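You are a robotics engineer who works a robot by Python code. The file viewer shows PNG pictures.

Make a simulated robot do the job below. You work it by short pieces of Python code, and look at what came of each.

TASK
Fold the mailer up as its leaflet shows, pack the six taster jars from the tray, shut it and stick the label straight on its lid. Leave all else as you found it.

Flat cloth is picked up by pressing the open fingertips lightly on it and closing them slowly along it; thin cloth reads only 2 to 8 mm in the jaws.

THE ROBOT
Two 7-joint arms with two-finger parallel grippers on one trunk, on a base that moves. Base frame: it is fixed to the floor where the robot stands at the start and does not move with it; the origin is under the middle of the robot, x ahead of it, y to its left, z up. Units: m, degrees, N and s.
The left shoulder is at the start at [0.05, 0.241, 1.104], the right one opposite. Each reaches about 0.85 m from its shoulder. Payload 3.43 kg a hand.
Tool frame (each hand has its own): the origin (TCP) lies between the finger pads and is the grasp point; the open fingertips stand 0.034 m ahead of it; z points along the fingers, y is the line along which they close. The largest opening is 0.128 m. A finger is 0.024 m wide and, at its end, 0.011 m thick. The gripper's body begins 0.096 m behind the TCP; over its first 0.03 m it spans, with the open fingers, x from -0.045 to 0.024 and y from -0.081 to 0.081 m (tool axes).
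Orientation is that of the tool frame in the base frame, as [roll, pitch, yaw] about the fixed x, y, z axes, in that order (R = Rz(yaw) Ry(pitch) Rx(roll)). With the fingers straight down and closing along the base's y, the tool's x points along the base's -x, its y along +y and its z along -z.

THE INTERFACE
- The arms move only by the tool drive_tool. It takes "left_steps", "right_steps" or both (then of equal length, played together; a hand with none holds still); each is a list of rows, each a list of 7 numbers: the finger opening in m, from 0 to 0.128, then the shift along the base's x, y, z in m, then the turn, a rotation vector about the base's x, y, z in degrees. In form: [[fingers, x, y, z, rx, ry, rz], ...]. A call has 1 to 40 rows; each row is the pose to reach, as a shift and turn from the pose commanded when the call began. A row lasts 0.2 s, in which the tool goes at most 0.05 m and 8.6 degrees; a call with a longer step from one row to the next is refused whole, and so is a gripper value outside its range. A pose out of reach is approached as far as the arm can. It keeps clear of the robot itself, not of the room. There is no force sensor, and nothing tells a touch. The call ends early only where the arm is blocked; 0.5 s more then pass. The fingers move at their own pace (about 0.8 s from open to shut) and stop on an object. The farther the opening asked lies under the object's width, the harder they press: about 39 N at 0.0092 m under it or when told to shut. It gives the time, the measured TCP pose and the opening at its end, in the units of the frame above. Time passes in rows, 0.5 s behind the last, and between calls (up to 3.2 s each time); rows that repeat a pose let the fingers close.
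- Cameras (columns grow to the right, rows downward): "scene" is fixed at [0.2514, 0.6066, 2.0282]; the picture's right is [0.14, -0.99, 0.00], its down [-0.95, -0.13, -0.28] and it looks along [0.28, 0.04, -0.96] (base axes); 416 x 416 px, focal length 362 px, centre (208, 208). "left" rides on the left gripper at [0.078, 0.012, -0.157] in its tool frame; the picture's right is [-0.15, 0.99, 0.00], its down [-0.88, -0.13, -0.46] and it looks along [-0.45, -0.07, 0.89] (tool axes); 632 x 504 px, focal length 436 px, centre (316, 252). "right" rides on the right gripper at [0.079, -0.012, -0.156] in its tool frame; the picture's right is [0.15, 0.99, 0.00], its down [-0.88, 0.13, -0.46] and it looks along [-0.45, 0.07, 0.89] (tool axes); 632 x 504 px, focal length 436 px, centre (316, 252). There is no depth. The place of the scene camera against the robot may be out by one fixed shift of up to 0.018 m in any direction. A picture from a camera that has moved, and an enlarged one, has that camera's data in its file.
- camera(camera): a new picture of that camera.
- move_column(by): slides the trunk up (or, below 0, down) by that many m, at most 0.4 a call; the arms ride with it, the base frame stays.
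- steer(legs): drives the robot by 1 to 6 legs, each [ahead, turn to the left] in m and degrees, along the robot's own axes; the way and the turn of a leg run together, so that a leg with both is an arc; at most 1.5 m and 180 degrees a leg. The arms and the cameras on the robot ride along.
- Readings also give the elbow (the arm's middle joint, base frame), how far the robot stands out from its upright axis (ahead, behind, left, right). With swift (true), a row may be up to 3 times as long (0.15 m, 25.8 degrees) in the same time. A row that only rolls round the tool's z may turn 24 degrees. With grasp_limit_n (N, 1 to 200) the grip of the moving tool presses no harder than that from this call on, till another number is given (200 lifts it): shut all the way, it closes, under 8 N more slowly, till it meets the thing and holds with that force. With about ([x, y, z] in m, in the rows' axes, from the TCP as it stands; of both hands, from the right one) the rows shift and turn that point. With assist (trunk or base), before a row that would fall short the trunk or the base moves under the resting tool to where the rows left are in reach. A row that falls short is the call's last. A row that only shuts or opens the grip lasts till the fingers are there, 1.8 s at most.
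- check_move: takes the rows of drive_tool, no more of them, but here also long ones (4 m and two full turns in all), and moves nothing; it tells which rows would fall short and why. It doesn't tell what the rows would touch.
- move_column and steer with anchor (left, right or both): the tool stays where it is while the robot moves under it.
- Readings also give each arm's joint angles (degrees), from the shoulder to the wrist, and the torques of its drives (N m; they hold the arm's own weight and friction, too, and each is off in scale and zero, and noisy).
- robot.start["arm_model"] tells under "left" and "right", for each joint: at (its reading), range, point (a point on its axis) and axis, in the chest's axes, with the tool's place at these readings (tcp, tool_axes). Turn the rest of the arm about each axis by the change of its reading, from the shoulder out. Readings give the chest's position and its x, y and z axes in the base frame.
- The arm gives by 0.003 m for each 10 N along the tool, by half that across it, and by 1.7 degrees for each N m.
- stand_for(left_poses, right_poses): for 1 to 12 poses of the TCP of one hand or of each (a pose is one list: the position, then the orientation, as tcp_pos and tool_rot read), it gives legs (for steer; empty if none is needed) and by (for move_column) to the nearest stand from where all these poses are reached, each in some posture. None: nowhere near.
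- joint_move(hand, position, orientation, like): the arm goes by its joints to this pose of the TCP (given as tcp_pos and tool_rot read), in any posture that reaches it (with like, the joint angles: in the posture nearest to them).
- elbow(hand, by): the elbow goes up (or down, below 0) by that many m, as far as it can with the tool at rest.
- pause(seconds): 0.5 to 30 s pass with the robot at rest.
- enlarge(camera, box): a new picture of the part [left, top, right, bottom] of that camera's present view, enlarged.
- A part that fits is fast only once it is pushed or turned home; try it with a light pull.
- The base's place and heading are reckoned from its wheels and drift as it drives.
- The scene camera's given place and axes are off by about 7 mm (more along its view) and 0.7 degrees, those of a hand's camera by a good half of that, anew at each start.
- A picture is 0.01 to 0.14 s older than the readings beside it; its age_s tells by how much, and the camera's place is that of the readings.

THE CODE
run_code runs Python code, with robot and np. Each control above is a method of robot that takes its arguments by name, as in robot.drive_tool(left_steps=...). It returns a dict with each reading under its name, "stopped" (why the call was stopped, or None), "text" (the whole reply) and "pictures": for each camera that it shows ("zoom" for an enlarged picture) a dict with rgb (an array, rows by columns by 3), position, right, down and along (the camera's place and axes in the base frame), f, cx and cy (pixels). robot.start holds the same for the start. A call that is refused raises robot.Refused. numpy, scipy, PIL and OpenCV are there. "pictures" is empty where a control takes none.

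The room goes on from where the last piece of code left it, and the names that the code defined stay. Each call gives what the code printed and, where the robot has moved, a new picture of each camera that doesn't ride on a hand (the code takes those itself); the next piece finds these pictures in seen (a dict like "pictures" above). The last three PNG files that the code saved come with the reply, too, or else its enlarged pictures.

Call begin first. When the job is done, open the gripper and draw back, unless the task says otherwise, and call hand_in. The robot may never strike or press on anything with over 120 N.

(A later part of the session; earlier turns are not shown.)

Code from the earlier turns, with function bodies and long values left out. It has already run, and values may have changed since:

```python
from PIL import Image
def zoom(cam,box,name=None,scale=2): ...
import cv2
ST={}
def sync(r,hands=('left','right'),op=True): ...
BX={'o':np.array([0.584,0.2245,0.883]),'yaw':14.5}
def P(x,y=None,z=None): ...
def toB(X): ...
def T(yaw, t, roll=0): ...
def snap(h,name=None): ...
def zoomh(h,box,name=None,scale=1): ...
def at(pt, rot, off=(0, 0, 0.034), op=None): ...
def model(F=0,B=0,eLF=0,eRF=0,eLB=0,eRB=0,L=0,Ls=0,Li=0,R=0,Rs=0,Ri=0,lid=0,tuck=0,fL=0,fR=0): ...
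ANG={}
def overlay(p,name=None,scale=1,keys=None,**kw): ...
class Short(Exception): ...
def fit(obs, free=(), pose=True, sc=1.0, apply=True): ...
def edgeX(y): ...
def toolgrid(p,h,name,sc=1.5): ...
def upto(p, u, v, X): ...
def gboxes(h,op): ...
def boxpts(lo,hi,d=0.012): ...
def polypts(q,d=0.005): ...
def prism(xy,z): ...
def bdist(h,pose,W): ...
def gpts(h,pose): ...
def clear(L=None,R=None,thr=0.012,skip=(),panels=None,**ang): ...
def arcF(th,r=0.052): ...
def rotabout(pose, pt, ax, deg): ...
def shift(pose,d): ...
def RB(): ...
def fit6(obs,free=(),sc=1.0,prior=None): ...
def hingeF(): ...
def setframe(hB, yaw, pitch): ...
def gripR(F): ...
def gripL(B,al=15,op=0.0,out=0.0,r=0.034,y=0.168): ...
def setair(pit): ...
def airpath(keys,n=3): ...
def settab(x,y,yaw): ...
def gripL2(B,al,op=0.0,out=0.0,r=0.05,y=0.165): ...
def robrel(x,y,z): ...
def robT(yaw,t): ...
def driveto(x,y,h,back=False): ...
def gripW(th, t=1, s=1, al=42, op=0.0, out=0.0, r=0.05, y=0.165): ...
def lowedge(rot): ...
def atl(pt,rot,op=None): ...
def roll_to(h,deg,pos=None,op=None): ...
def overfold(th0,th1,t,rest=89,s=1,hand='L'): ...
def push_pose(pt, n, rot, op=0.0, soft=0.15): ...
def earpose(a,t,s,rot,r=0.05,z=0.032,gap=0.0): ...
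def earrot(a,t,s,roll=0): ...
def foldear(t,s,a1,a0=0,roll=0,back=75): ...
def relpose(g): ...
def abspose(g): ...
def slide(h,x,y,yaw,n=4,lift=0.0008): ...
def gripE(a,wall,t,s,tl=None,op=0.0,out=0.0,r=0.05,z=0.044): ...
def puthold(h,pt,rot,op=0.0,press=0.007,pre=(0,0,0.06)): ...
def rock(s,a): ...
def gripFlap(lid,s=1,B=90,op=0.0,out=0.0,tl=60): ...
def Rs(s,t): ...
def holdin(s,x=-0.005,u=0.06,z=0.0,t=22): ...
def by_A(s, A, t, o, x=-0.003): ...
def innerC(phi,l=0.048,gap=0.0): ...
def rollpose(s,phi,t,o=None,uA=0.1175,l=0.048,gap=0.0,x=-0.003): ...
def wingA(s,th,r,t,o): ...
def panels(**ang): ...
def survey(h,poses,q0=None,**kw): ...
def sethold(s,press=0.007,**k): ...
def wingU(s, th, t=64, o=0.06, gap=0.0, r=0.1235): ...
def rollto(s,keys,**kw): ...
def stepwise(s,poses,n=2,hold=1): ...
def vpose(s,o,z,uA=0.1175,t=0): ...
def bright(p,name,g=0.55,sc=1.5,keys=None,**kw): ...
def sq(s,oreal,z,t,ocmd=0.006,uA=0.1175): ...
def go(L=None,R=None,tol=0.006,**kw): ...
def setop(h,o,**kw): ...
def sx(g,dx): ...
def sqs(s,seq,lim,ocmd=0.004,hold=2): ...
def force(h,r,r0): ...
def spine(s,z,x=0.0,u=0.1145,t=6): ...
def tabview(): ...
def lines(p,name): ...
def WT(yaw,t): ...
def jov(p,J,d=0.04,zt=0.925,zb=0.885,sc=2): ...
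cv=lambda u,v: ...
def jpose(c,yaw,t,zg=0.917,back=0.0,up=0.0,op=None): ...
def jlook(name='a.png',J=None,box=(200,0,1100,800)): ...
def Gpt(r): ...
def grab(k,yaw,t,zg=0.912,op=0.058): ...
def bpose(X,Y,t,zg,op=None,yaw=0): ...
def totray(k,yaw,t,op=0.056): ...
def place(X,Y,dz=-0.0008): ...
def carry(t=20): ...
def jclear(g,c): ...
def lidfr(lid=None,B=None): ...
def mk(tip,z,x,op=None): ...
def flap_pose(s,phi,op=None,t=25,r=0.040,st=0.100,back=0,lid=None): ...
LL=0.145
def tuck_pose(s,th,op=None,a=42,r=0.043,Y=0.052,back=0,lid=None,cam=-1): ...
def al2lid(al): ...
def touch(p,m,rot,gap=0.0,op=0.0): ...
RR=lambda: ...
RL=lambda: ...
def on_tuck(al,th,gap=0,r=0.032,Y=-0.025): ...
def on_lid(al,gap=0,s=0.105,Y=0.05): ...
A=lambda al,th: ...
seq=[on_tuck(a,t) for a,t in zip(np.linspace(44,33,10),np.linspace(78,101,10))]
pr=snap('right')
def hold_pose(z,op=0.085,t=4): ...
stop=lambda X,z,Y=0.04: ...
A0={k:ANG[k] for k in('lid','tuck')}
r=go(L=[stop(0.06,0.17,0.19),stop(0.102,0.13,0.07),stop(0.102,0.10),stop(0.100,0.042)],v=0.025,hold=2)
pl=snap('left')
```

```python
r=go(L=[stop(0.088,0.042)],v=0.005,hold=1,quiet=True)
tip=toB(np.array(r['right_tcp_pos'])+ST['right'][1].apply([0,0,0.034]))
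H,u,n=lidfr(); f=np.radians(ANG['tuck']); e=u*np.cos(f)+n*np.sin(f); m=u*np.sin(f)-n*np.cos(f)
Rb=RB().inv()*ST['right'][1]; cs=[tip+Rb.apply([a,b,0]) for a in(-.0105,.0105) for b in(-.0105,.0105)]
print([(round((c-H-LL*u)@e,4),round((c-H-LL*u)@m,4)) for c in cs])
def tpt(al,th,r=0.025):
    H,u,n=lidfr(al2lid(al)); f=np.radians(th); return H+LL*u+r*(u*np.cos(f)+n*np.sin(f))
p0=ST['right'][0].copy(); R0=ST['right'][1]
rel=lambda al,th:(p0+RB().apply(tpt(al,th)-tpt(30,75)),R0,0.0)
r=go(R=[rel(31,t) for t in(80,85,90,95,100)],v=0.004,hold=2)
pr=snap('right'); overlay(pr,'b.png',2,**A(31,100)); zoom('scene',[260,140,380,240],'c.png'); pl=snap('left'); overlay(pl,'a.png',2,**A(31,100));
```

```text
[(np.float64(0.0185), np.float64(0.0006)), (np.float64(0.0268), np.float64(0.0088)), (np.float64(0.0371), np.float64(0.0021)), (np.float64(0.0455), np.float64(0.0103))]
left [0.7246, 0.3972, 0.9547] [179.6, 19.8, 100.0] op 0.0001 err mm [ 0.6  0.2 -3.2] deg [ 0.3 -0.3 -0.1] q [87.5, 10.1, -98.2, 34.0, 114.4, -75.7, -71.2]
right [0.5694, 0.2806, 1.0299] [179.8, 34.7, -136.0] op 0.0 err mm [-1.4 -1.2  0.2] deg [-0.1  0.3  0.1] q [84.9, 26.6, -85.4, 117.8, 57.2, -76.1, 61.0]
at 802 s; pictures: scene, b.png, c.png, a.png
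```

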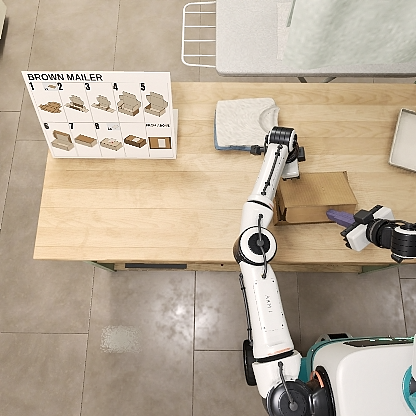

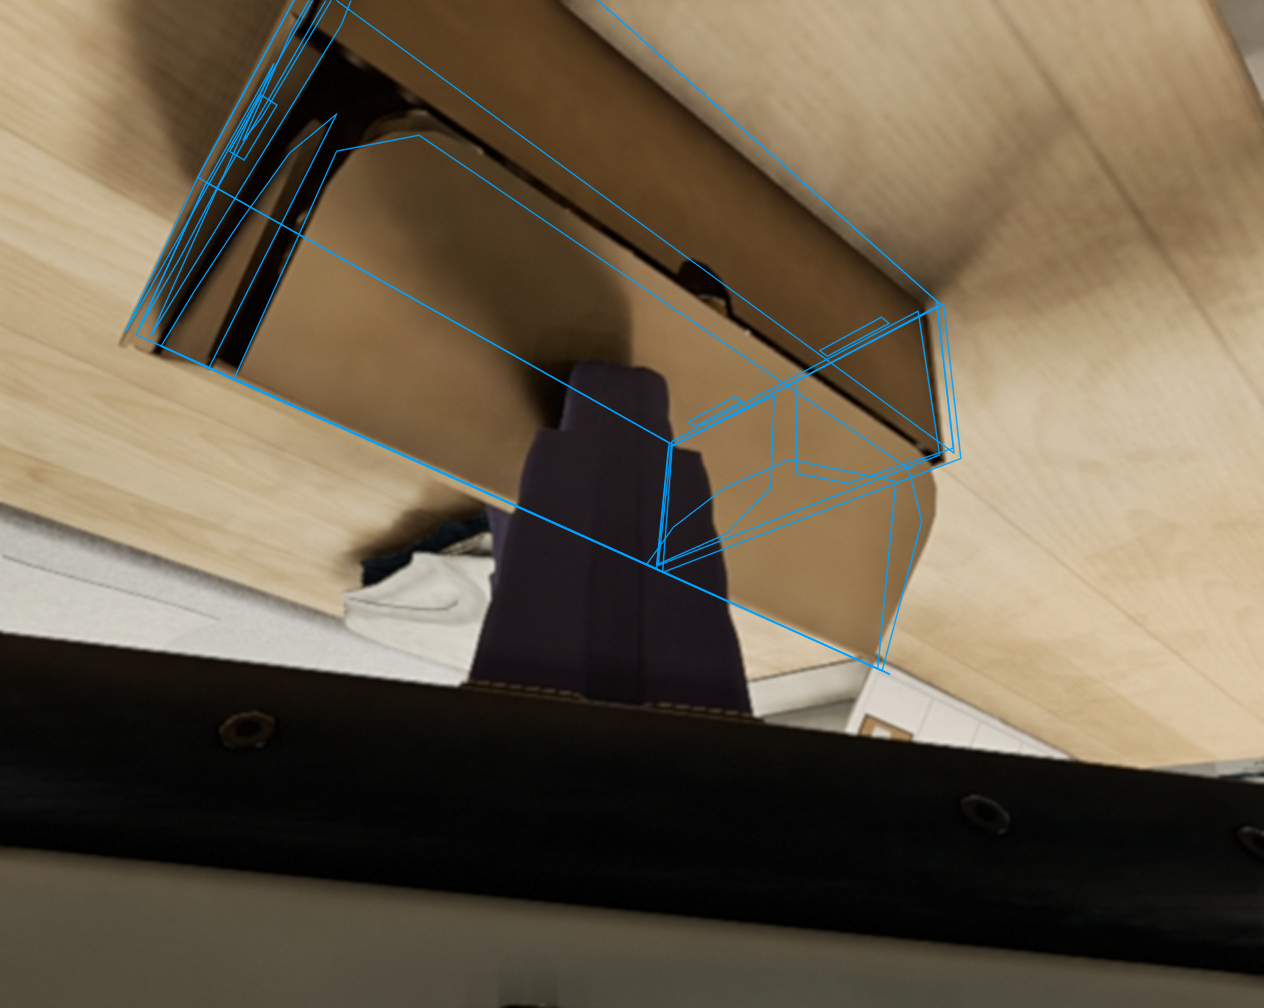

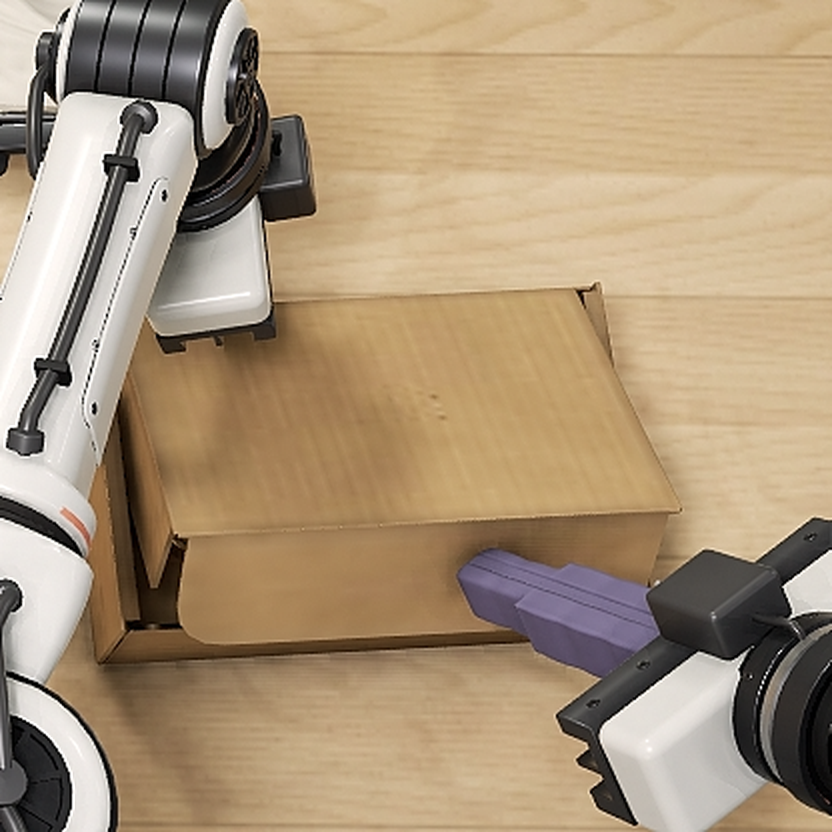

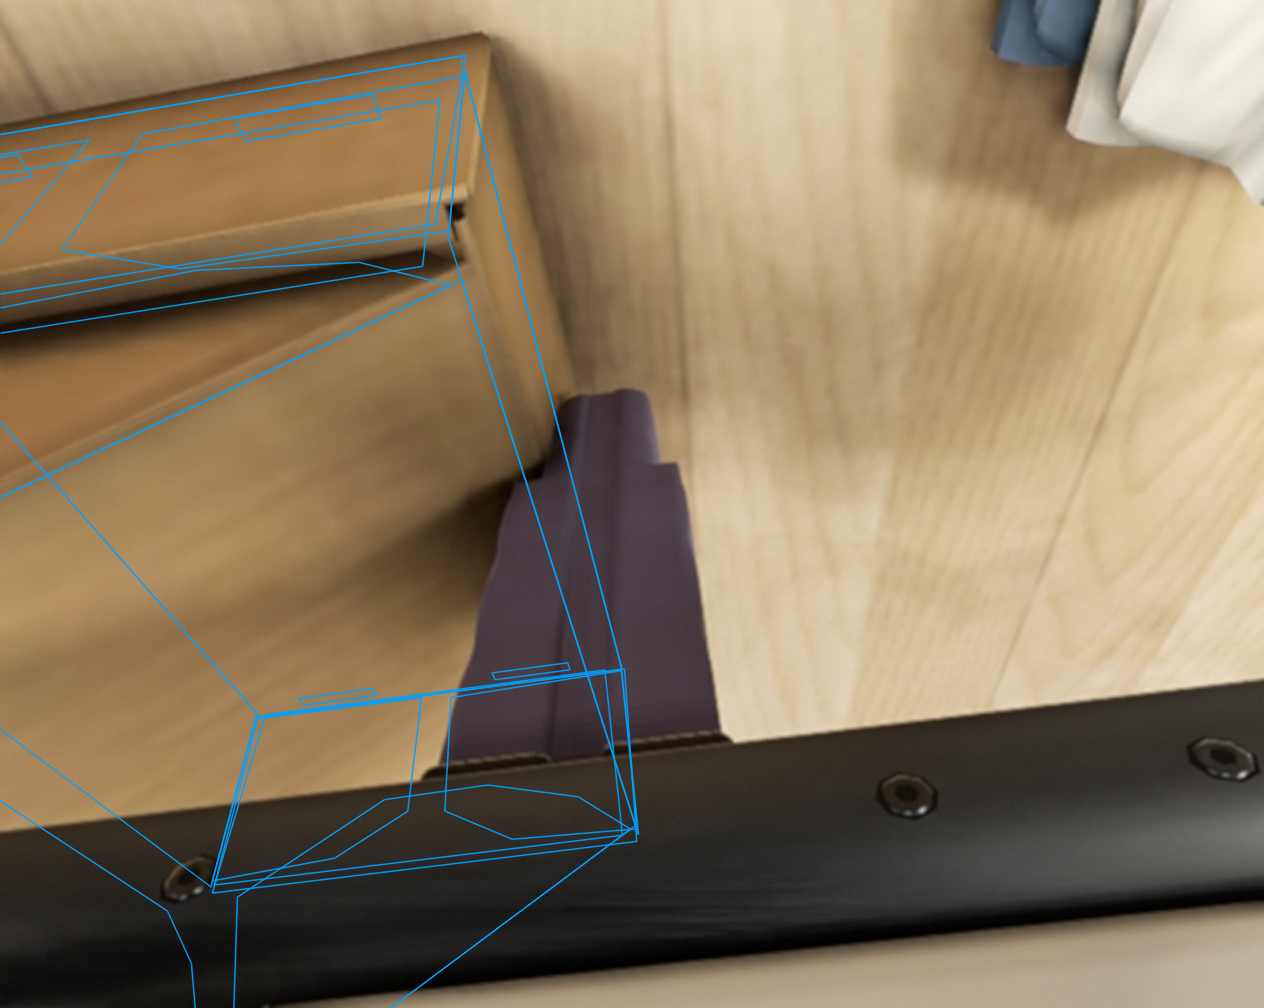

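```python
def nudge(dx,dz,v=0.003,h='right'):
    return go(**{h[0].upper():[(ST[h][0]+RB().apply([dx,0,dz]),None,None)]},v=v,hold=2)
r=nudge(0.008,-0.003)
pr=snap('right'); Image.fromarray(cv2.resize(pr['rgb'],None,fx=2,fy=2,interpolation=cv2.INTER_CUBIC)).save('b.png'); zoom('scene',[260,140,380,240],'c.png');
```

```text
left [0.7263, 0.4004, 0.9544] [179.2, 19.5, 100.1] op 0.0001 err mm [ 2.3  3.4 -3.5] deg [ 0.6 -0.7  0.2] q [87.5, 10.1, -98.2, 33.9, 114.3, -75.5, -71.1]
right [0.5752, 0.2803, 1.0267] [179.9, 34.4, -135.9] op 0.0 err mm [-3.5 -3.  -0. ] deg [-0.4  0.5  0.2] q [84.5, 26.7, -85.6, 116.5, 57.1, -75.3, 59.9]
at 803 s; pictures: scene, b.png, c.png
```

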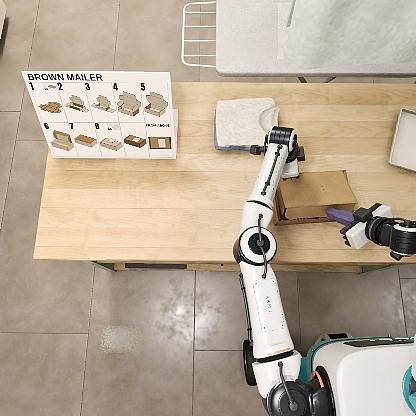

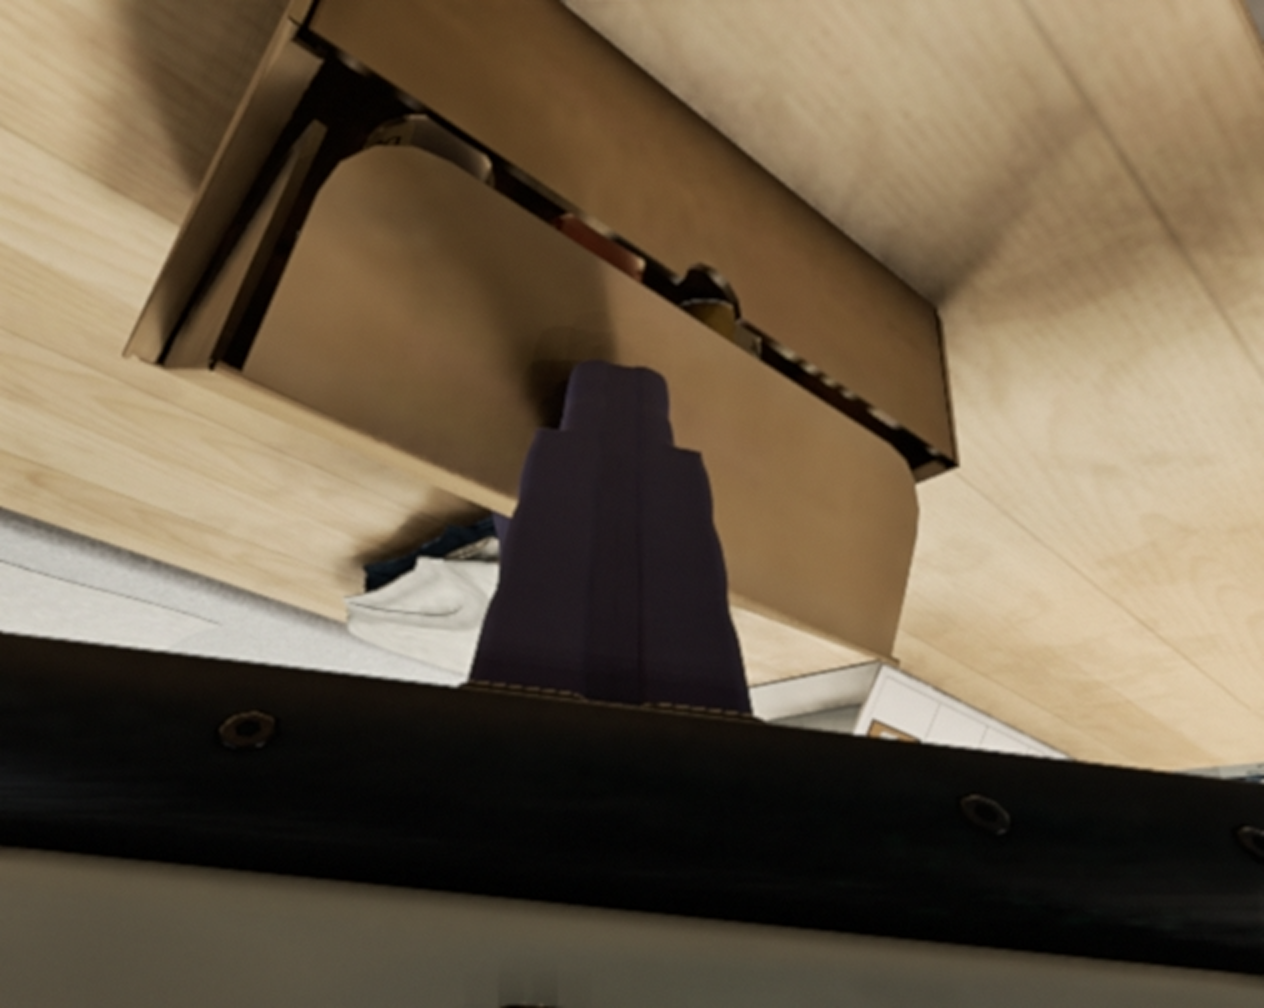

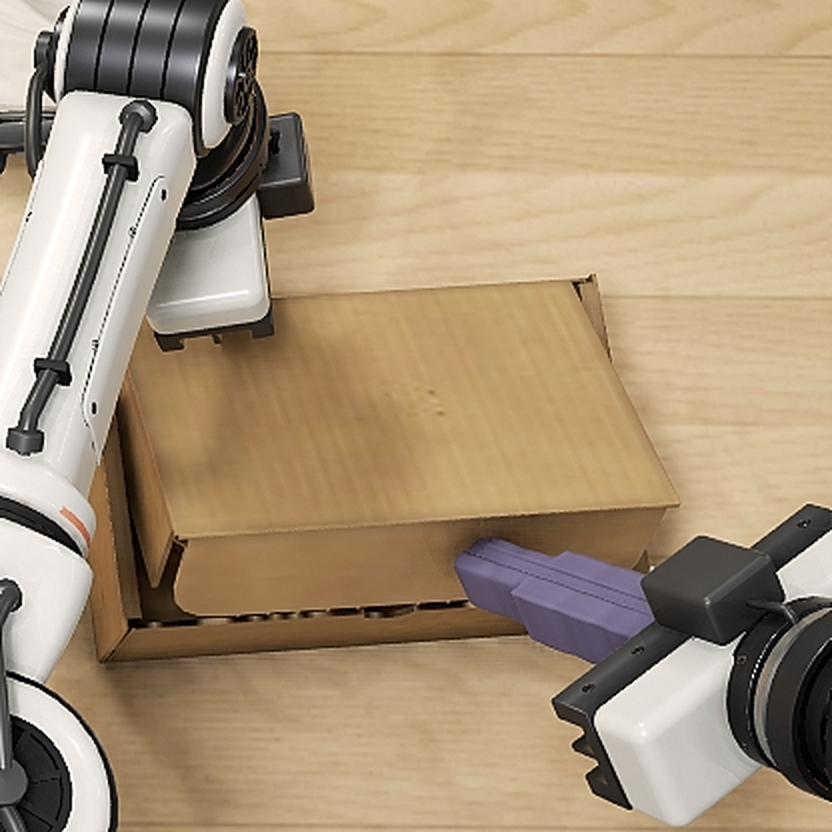

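```python
r=go(R=[(ST['right'][0]+RB().apply([0.002,0,-0.002]),None,None),(ST['right'][0]+RB().apply([0.001,0,-0.013]),None,None)],v=0.003,hold=2,tol=0.009)
pr=snap('right'); Image.fromarray(cv2.resize(pr['rgb'],None,fx=2,fy=2,interpolation=cv2.INTER_CUBIC)).save('b.png'); zoom('scene',[260,140,380,240],'c.png');
```

```text
left [0.7267, 0.4007, 0.9545] [179.0, 19.7, 100.2] op 0.0001 err mm [ 2.7  3.7 -3.4] deg [ 0.5 -0.9  0.3] q [87.5, 10.1, -98.2, 33.9, 114.3, -75.4, -71.1]
right [0.5769, 0.2806, 1.0148] [179.7, 34.4, -136.1] op 0.0 err mm [-2.8 -2.8  1.1] deg [-0.2  0.6  0.1] q [83.1, 26.8, -86.4, 116.3, 55.6, -74.4, 60.0]
at 804 s; pictures: scene, b.png, c.png
```

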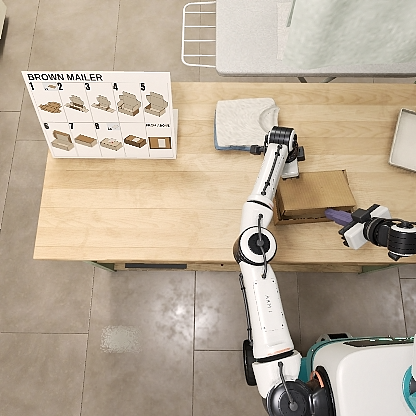

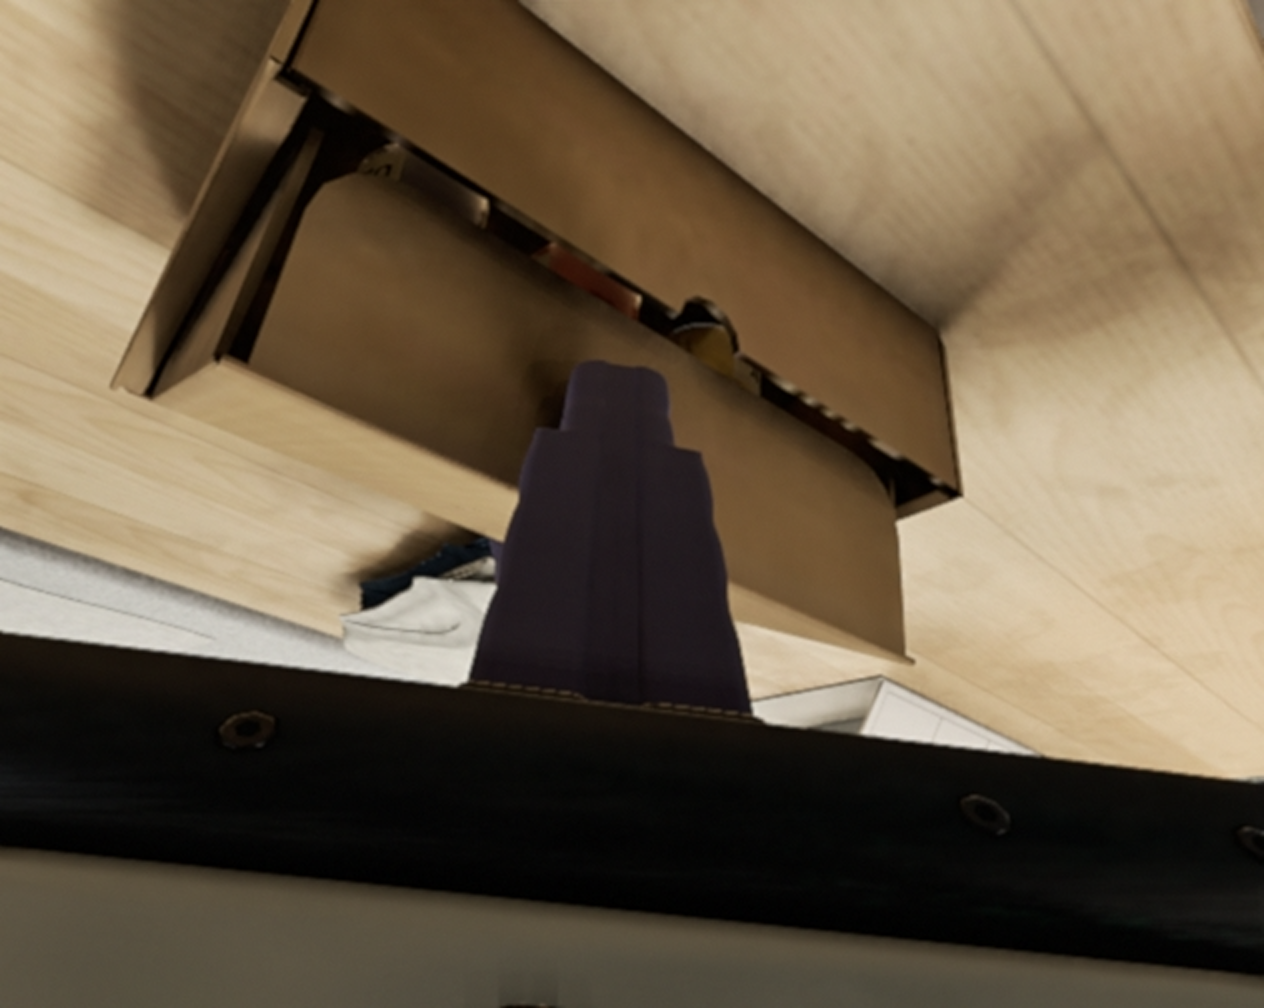

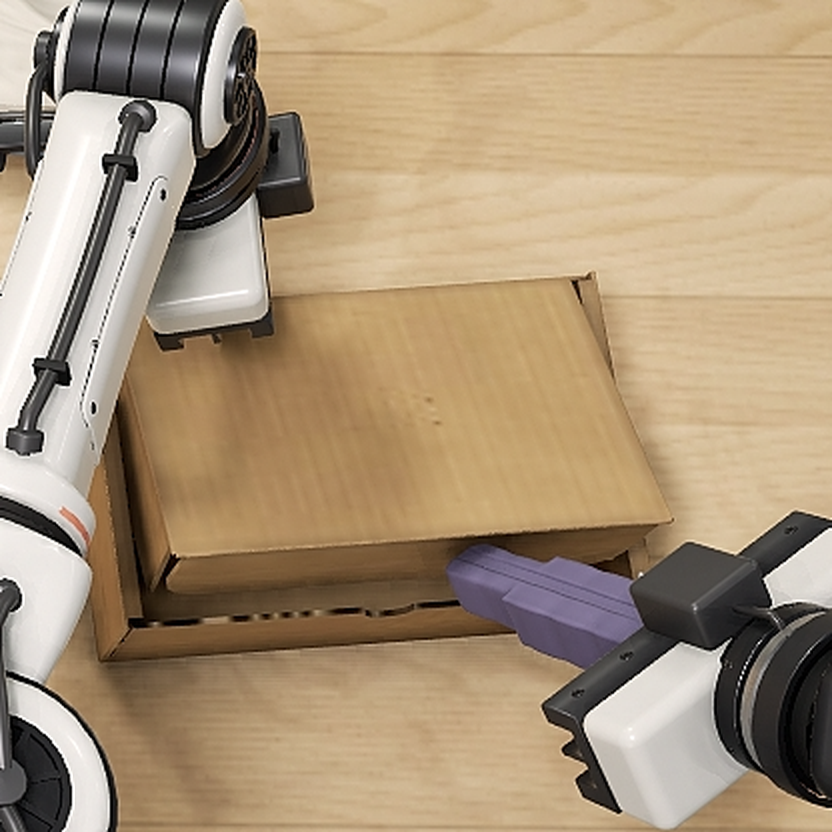

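```python
r=go(R=[(ST['right'][0]+RB().apply([-0.0065,0,-0.012]),None,None)],v=0.003,hold=2,tol=0.009)
pr=snap('right'); Image.fromarray(cv2.resize(pr['rgb'],None,fx=2,fy=2,interpolation=cv2.INTER_CUBIC)).save('b.png'); zoom('scene',[260,140,380,240],'c.png');
```

```text
left [0.7268, 0.4007, 0.9544] [179.1, 19.7, 100.2] op 0.0001 err mm [ 2.8  3.7 -3.5] deg [ 0.4 -0.8  0.3] q [87.6, 10.1, -98.2, 33.9, 114.3, -75.5, -71.1]
right [0.5716, 0.2805, 1.0001] [179.8, 34.4, -136.2] op 0.0 err mm [-1.7 -1.8 -1.6] deg [-0.3  0.5 -0.1] q [81.6, 26.7, -87.6, 116.9, 53.1, -74.2, 61.3]
at 806 s; pictures: scene, b.png, c.png
```

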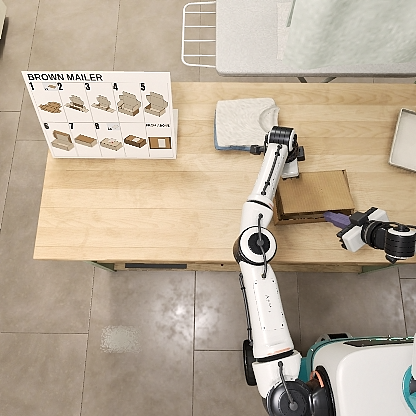

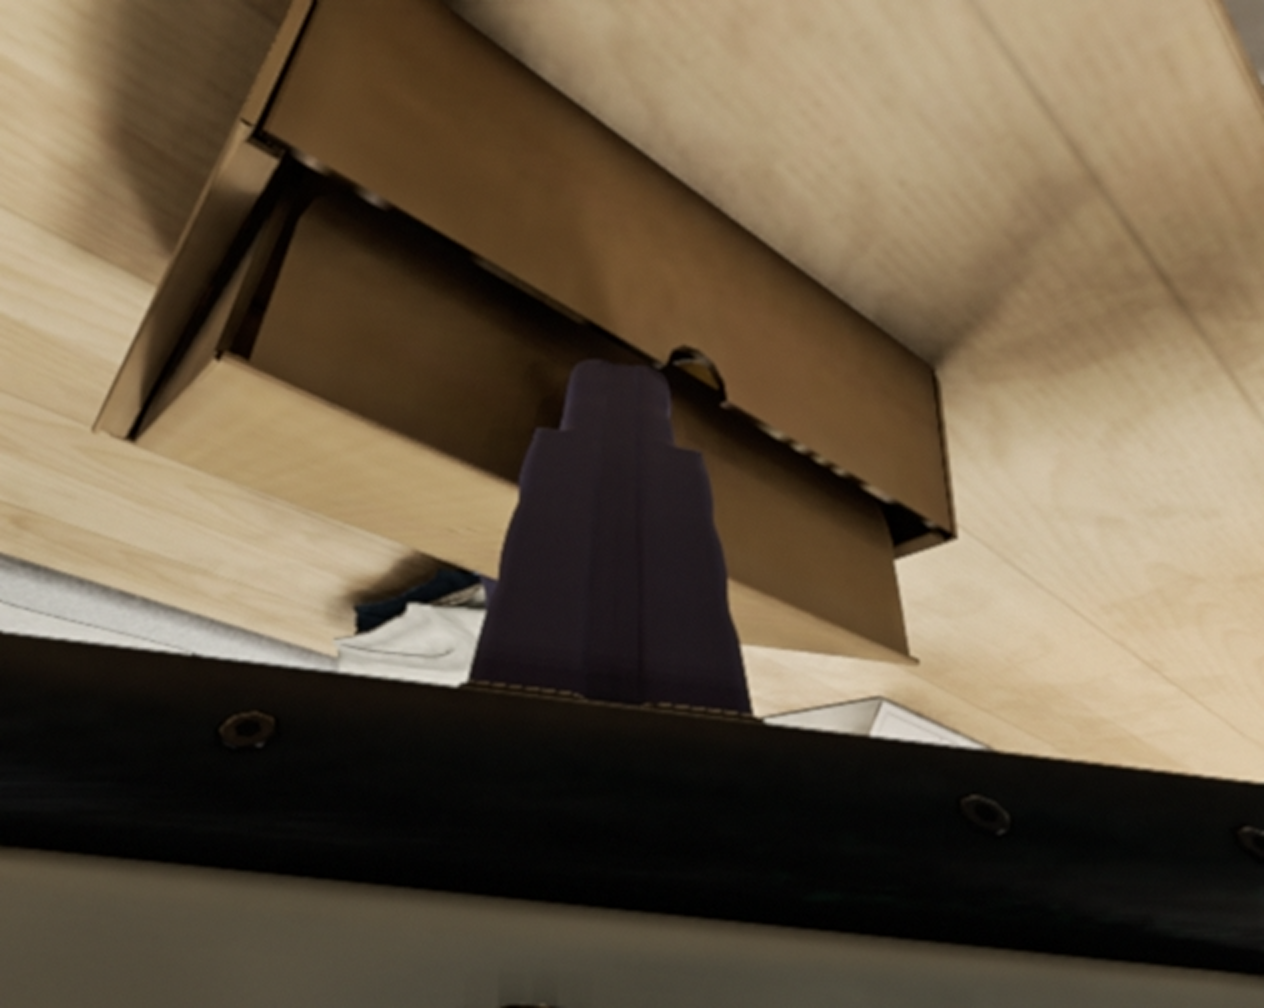

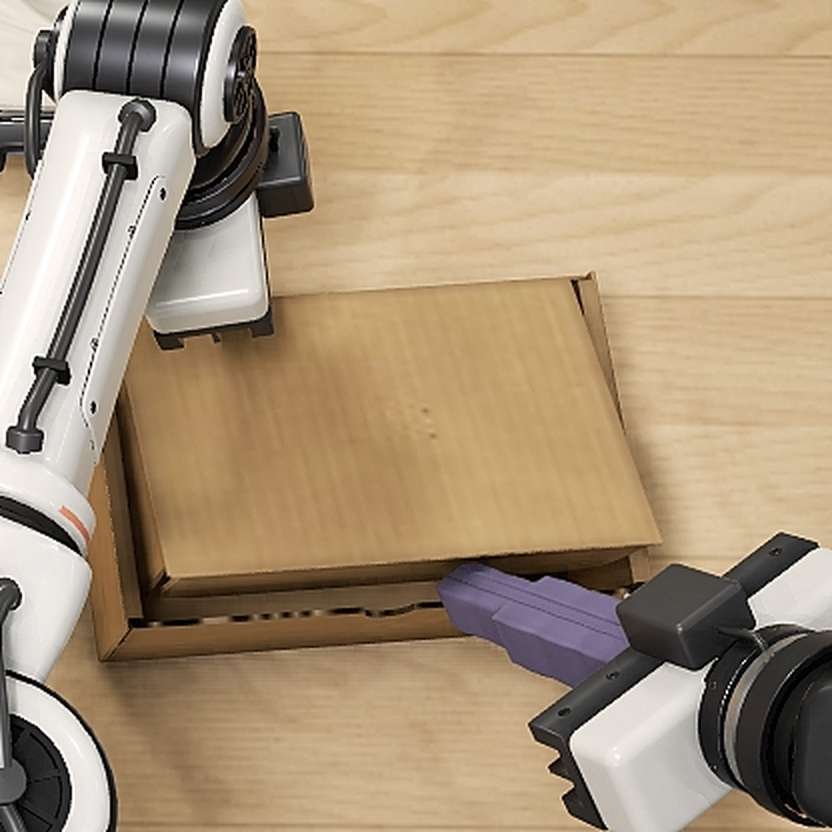

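```python
ANG['tuck']=106
fit([(pr,(-0.075,0.1173,0.070),(956,537)),(pr,(-0.075,0.1173,-0.002),(939,368)),(pr,(-0.075,-0.1173,0.070),(243,123)),(pr,(0.075,-0.1173,0.070),(95,430)),(pr,('lid',1),(218,355)),(pr,('lid',2),(917,661))],free=('lid',),sc=2)
al=180-ANG['B']-ANG['lid']; print('alpha',al)
r=go(R=[(ST['right'][0]+RB().apply([-0.004,0,0]),None,None)],v=0.003,hold=1,tol=0.009,quiet=True)
pL=ST['left'][0]; 
g=on_lid(al,0.02,Y=0.04); print(clear(L=g,panels=panels()))
r=go(L=[(pL+RB().apply([0.004,0,0.01]),None,None),(pL+RB().apply([0.004,0,0.075]),None,None),(P([0.03,0.06,0.19]),T(-70,23),None),g],v=0.025,hold=2,tol=0.009); sync(r,('left',),op=False)
pl=snap('left'); overlay(pl,'a.png',2); pr=snap('right'); overlay(pr,'b.png',2);
```

```text
pose [0.6545 0.3332 0.884 ] 12.1 shift mm [8.  2.6] 1.9 {'lid': np.float64(74.5)} res px [5.1 1.8 1.7 4.2 0.9 1.5]
alpha 17.200000000000003
[]
left [0.6199, 0.3796, 1.041] [179.6, 24.6, 136.9] op 0.0001 err mm [-0.5  0.8 -0.9] deg [ 0.5  0.  -0. ] q [106.1, 38.1, -106.4, 98.1, 100.0, -57.4, 3.4]
right [0.5721, 0.2802, 1.0019] [179.8, 34.8, -136.2] op 0.0 err mm [ 2.8 -1.2  0.2] deg [-0.   0.3 -0.1] q [81.5, 26.6, -87.5, 117.2, 52.5, -74.1, 61.5]
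at 810 s; pictures: scene, a.png, b.png
```

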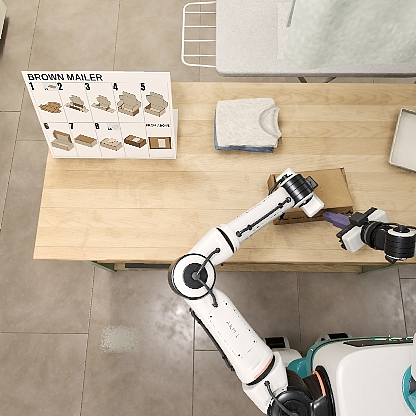

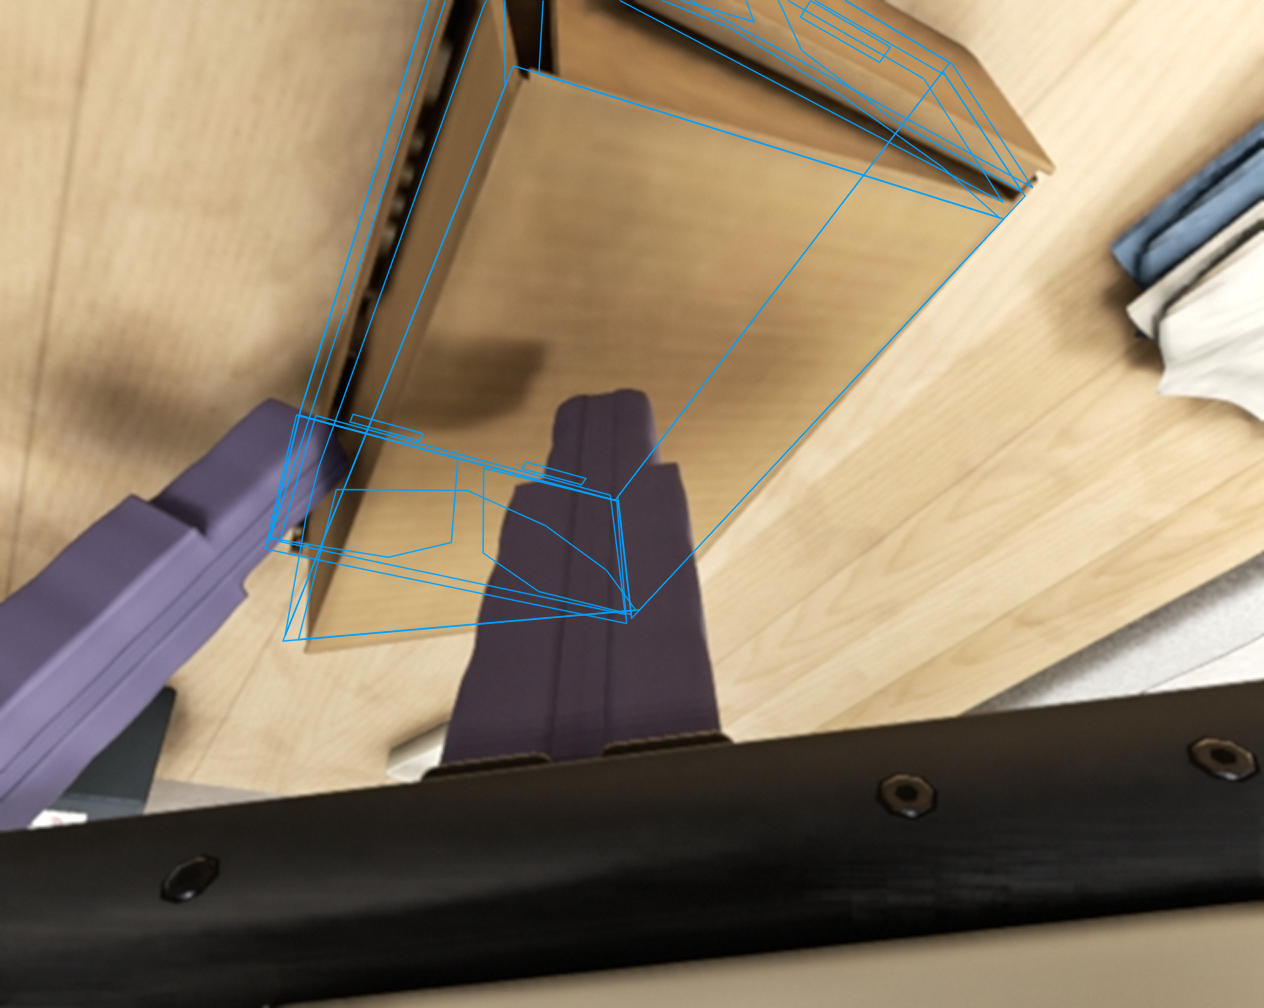

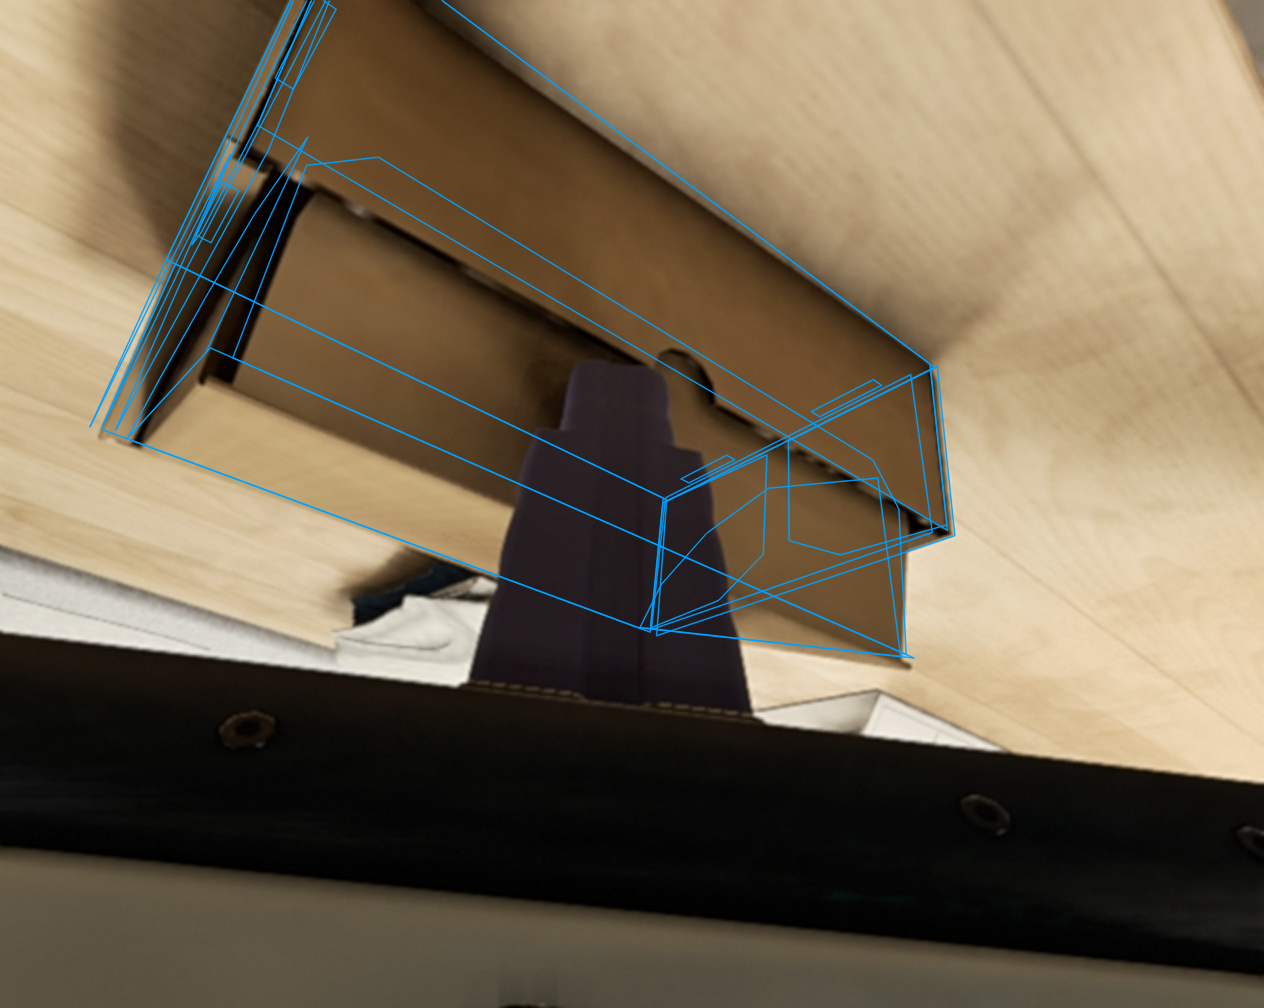

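```python
BX['o']=BX['o']+RB().apply([0.004,0.002,0]); BX['yaw']=13.5
r=go(L=[on_lid(18,0.0,Y=0.035)],v=0.006,hold=1,quiet=True)
pR=ST['right'][0]
r=go(R=[(pR+RB().apply([-0.015,0,0.002]),None,None),(P([-0.11,-0.10,0.16]),T(55,45),0.09)],v=0.02,hold=1,quiet=True,tol=0.009); sync(r,('right',),op=False)
r=go(L=[on_lid(a,0.0,Y=0.035) for a in(15,12,9,6,5)],v=0.005,hold=2)
pl=snap('left'); overlay(pl,'a.png',2,**A(5,93)); pr=snap('right'); overlay(pr,'b.png',2,**A(5,93));
```

```text
left [0.6125, 0.3734, 0.9988] [-179.7, 25.4, 138.9] op 0.0001 err mm [0.6 0.4 0.2] deg [-0.5 -0.1  0.3] q [101.9, 38.1, -108.8, 101.0, 93.2, -52.0, 9.5]
right [0.577, 0.2119, 1.0463] [179.5, 44.7, -111.9] op 0.0902 err mm [ 0.  -0.3  0.1] deg [-0.  -0.1 -0.1] q [82.0, 52.5, -84.4, 124.3, 72.3, -49.2, 19.5]
at 816 s; pictures: scene, a.png, b.png
```

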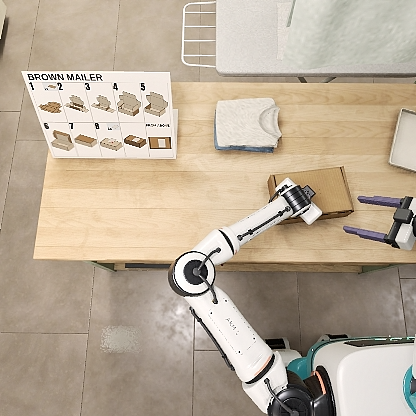

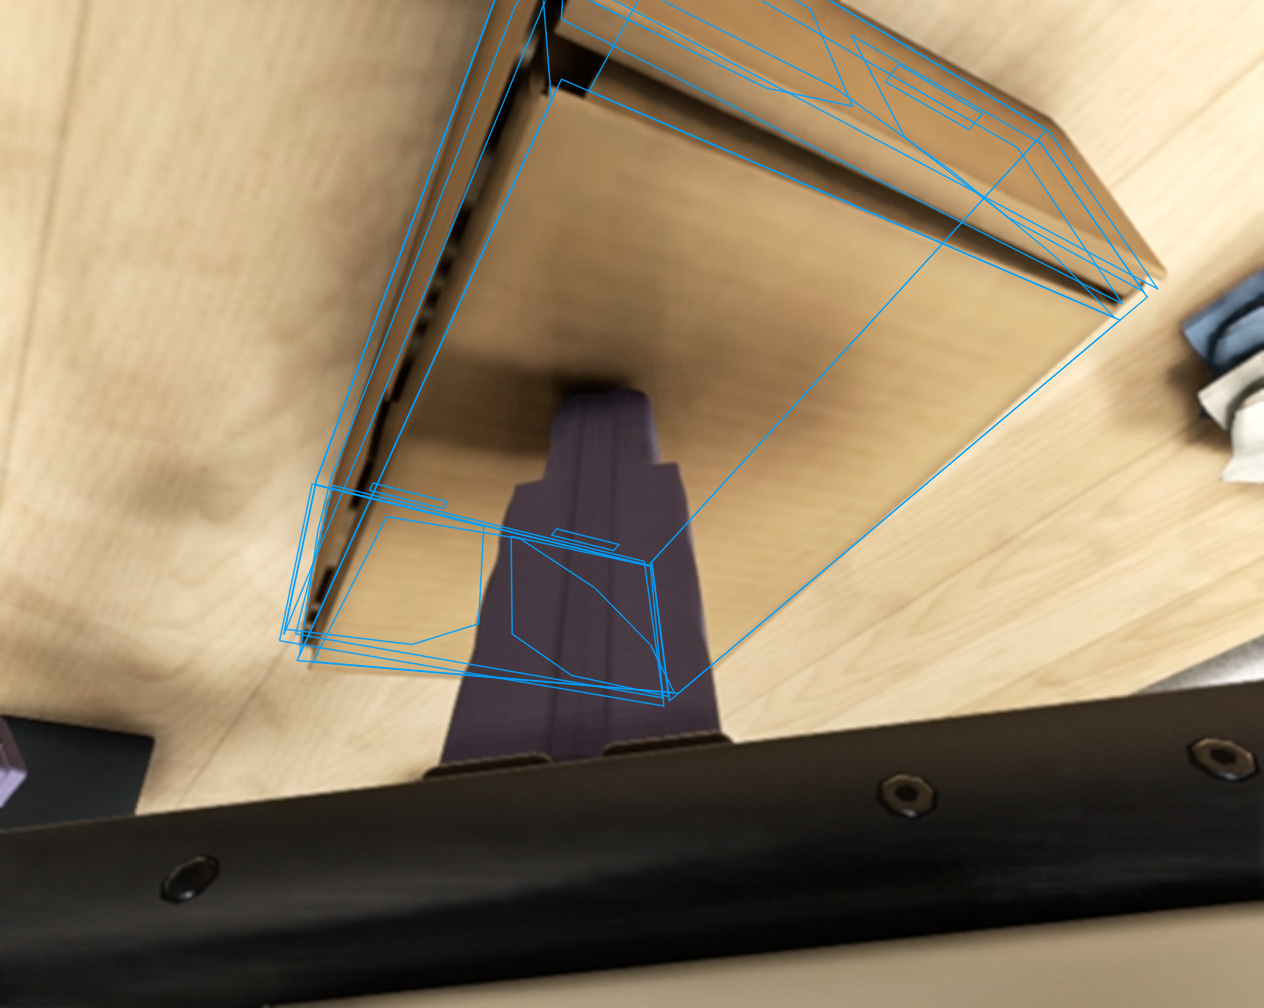

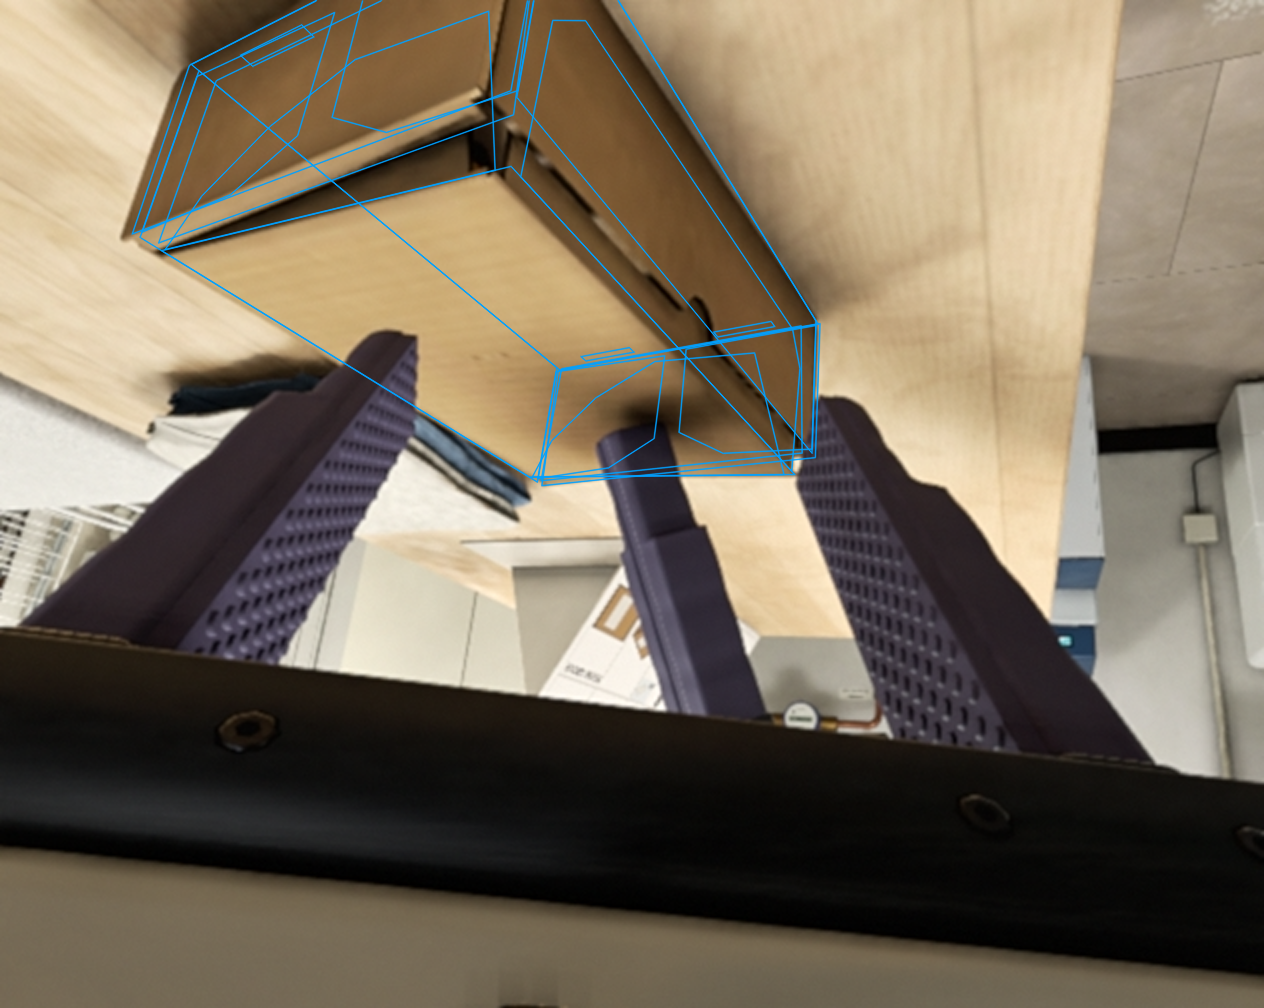

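```python
for a in(2.5,0,-1.5,-3):
    r=go(L=[on_lid(a,0.0,Y=0.035)],v=0.003,hold=2,quiet=True,tol=0.009)
    print(a,(toB(np.array(r['left_tcp_pos']))-toB(ST['left'][0])).round(4),r['left_tcp_pos'],r['left_joint torques'])
zoomh('right',[50,0,430,260],'a.png')
r=go(L=[on_lid(0,0.012,Y=0.035)],v=0.005,hold=3,tol=0.009)
zoomh('right',[50,0,430,260],'b.png'); pl=snap('left'); overlay(pl,'c.png',2,**A(0,90));
```

```text
2.5 [ 0.0002 -0.0009  0.0012] [0.6117, 0.372, 0.9946] [16.05, -0.85, 4.65, -0.57, -0.01, 0.18, 0.01]
0 [ 0.0009 -0.0018 -0.0003] [0.6122, 0.3712, 0.9879] [16.62, -0.79, 4.62, -0.53, 0.16, 0.09, -0.01]
-1.5 [ 0.0005 -0.0009  0.001 ] [0.6115, 0.372, 0.9866] [16.17, -0.64, 4.56, -0.37, 0.06, 0.19, 0.03]
-3 [ 0.     -0.0012  0.0022] [0.6111, 0.3715, 0.9851] [15.57, -0.39, 4.2, -0.15, 0.09, 0.13, 0.03]
left [0.6123, 0.3724, 0.9997] [-179.7, 25.3, 138.8] op 0.0001 err mm [ 1.4 -0.3 -0.5] deg [-0.4 -0.   0.2] q [101.6, 38.3, -108.1, 101.1, 93.1, -52.6, 9.4]
right [0.577, 0.2119, 1.0464] [179.5, 44.7, -111.9] op 0.0902 err mm [ 0.  -0.3  0.2] deg [-0.  -0.1 -0.1] q [82.0, 52.5, -84.4, 124.3, 72.3, -49.2, 19.5]
at 820 s; pictures: scene, a.png, b.png, c.png
```

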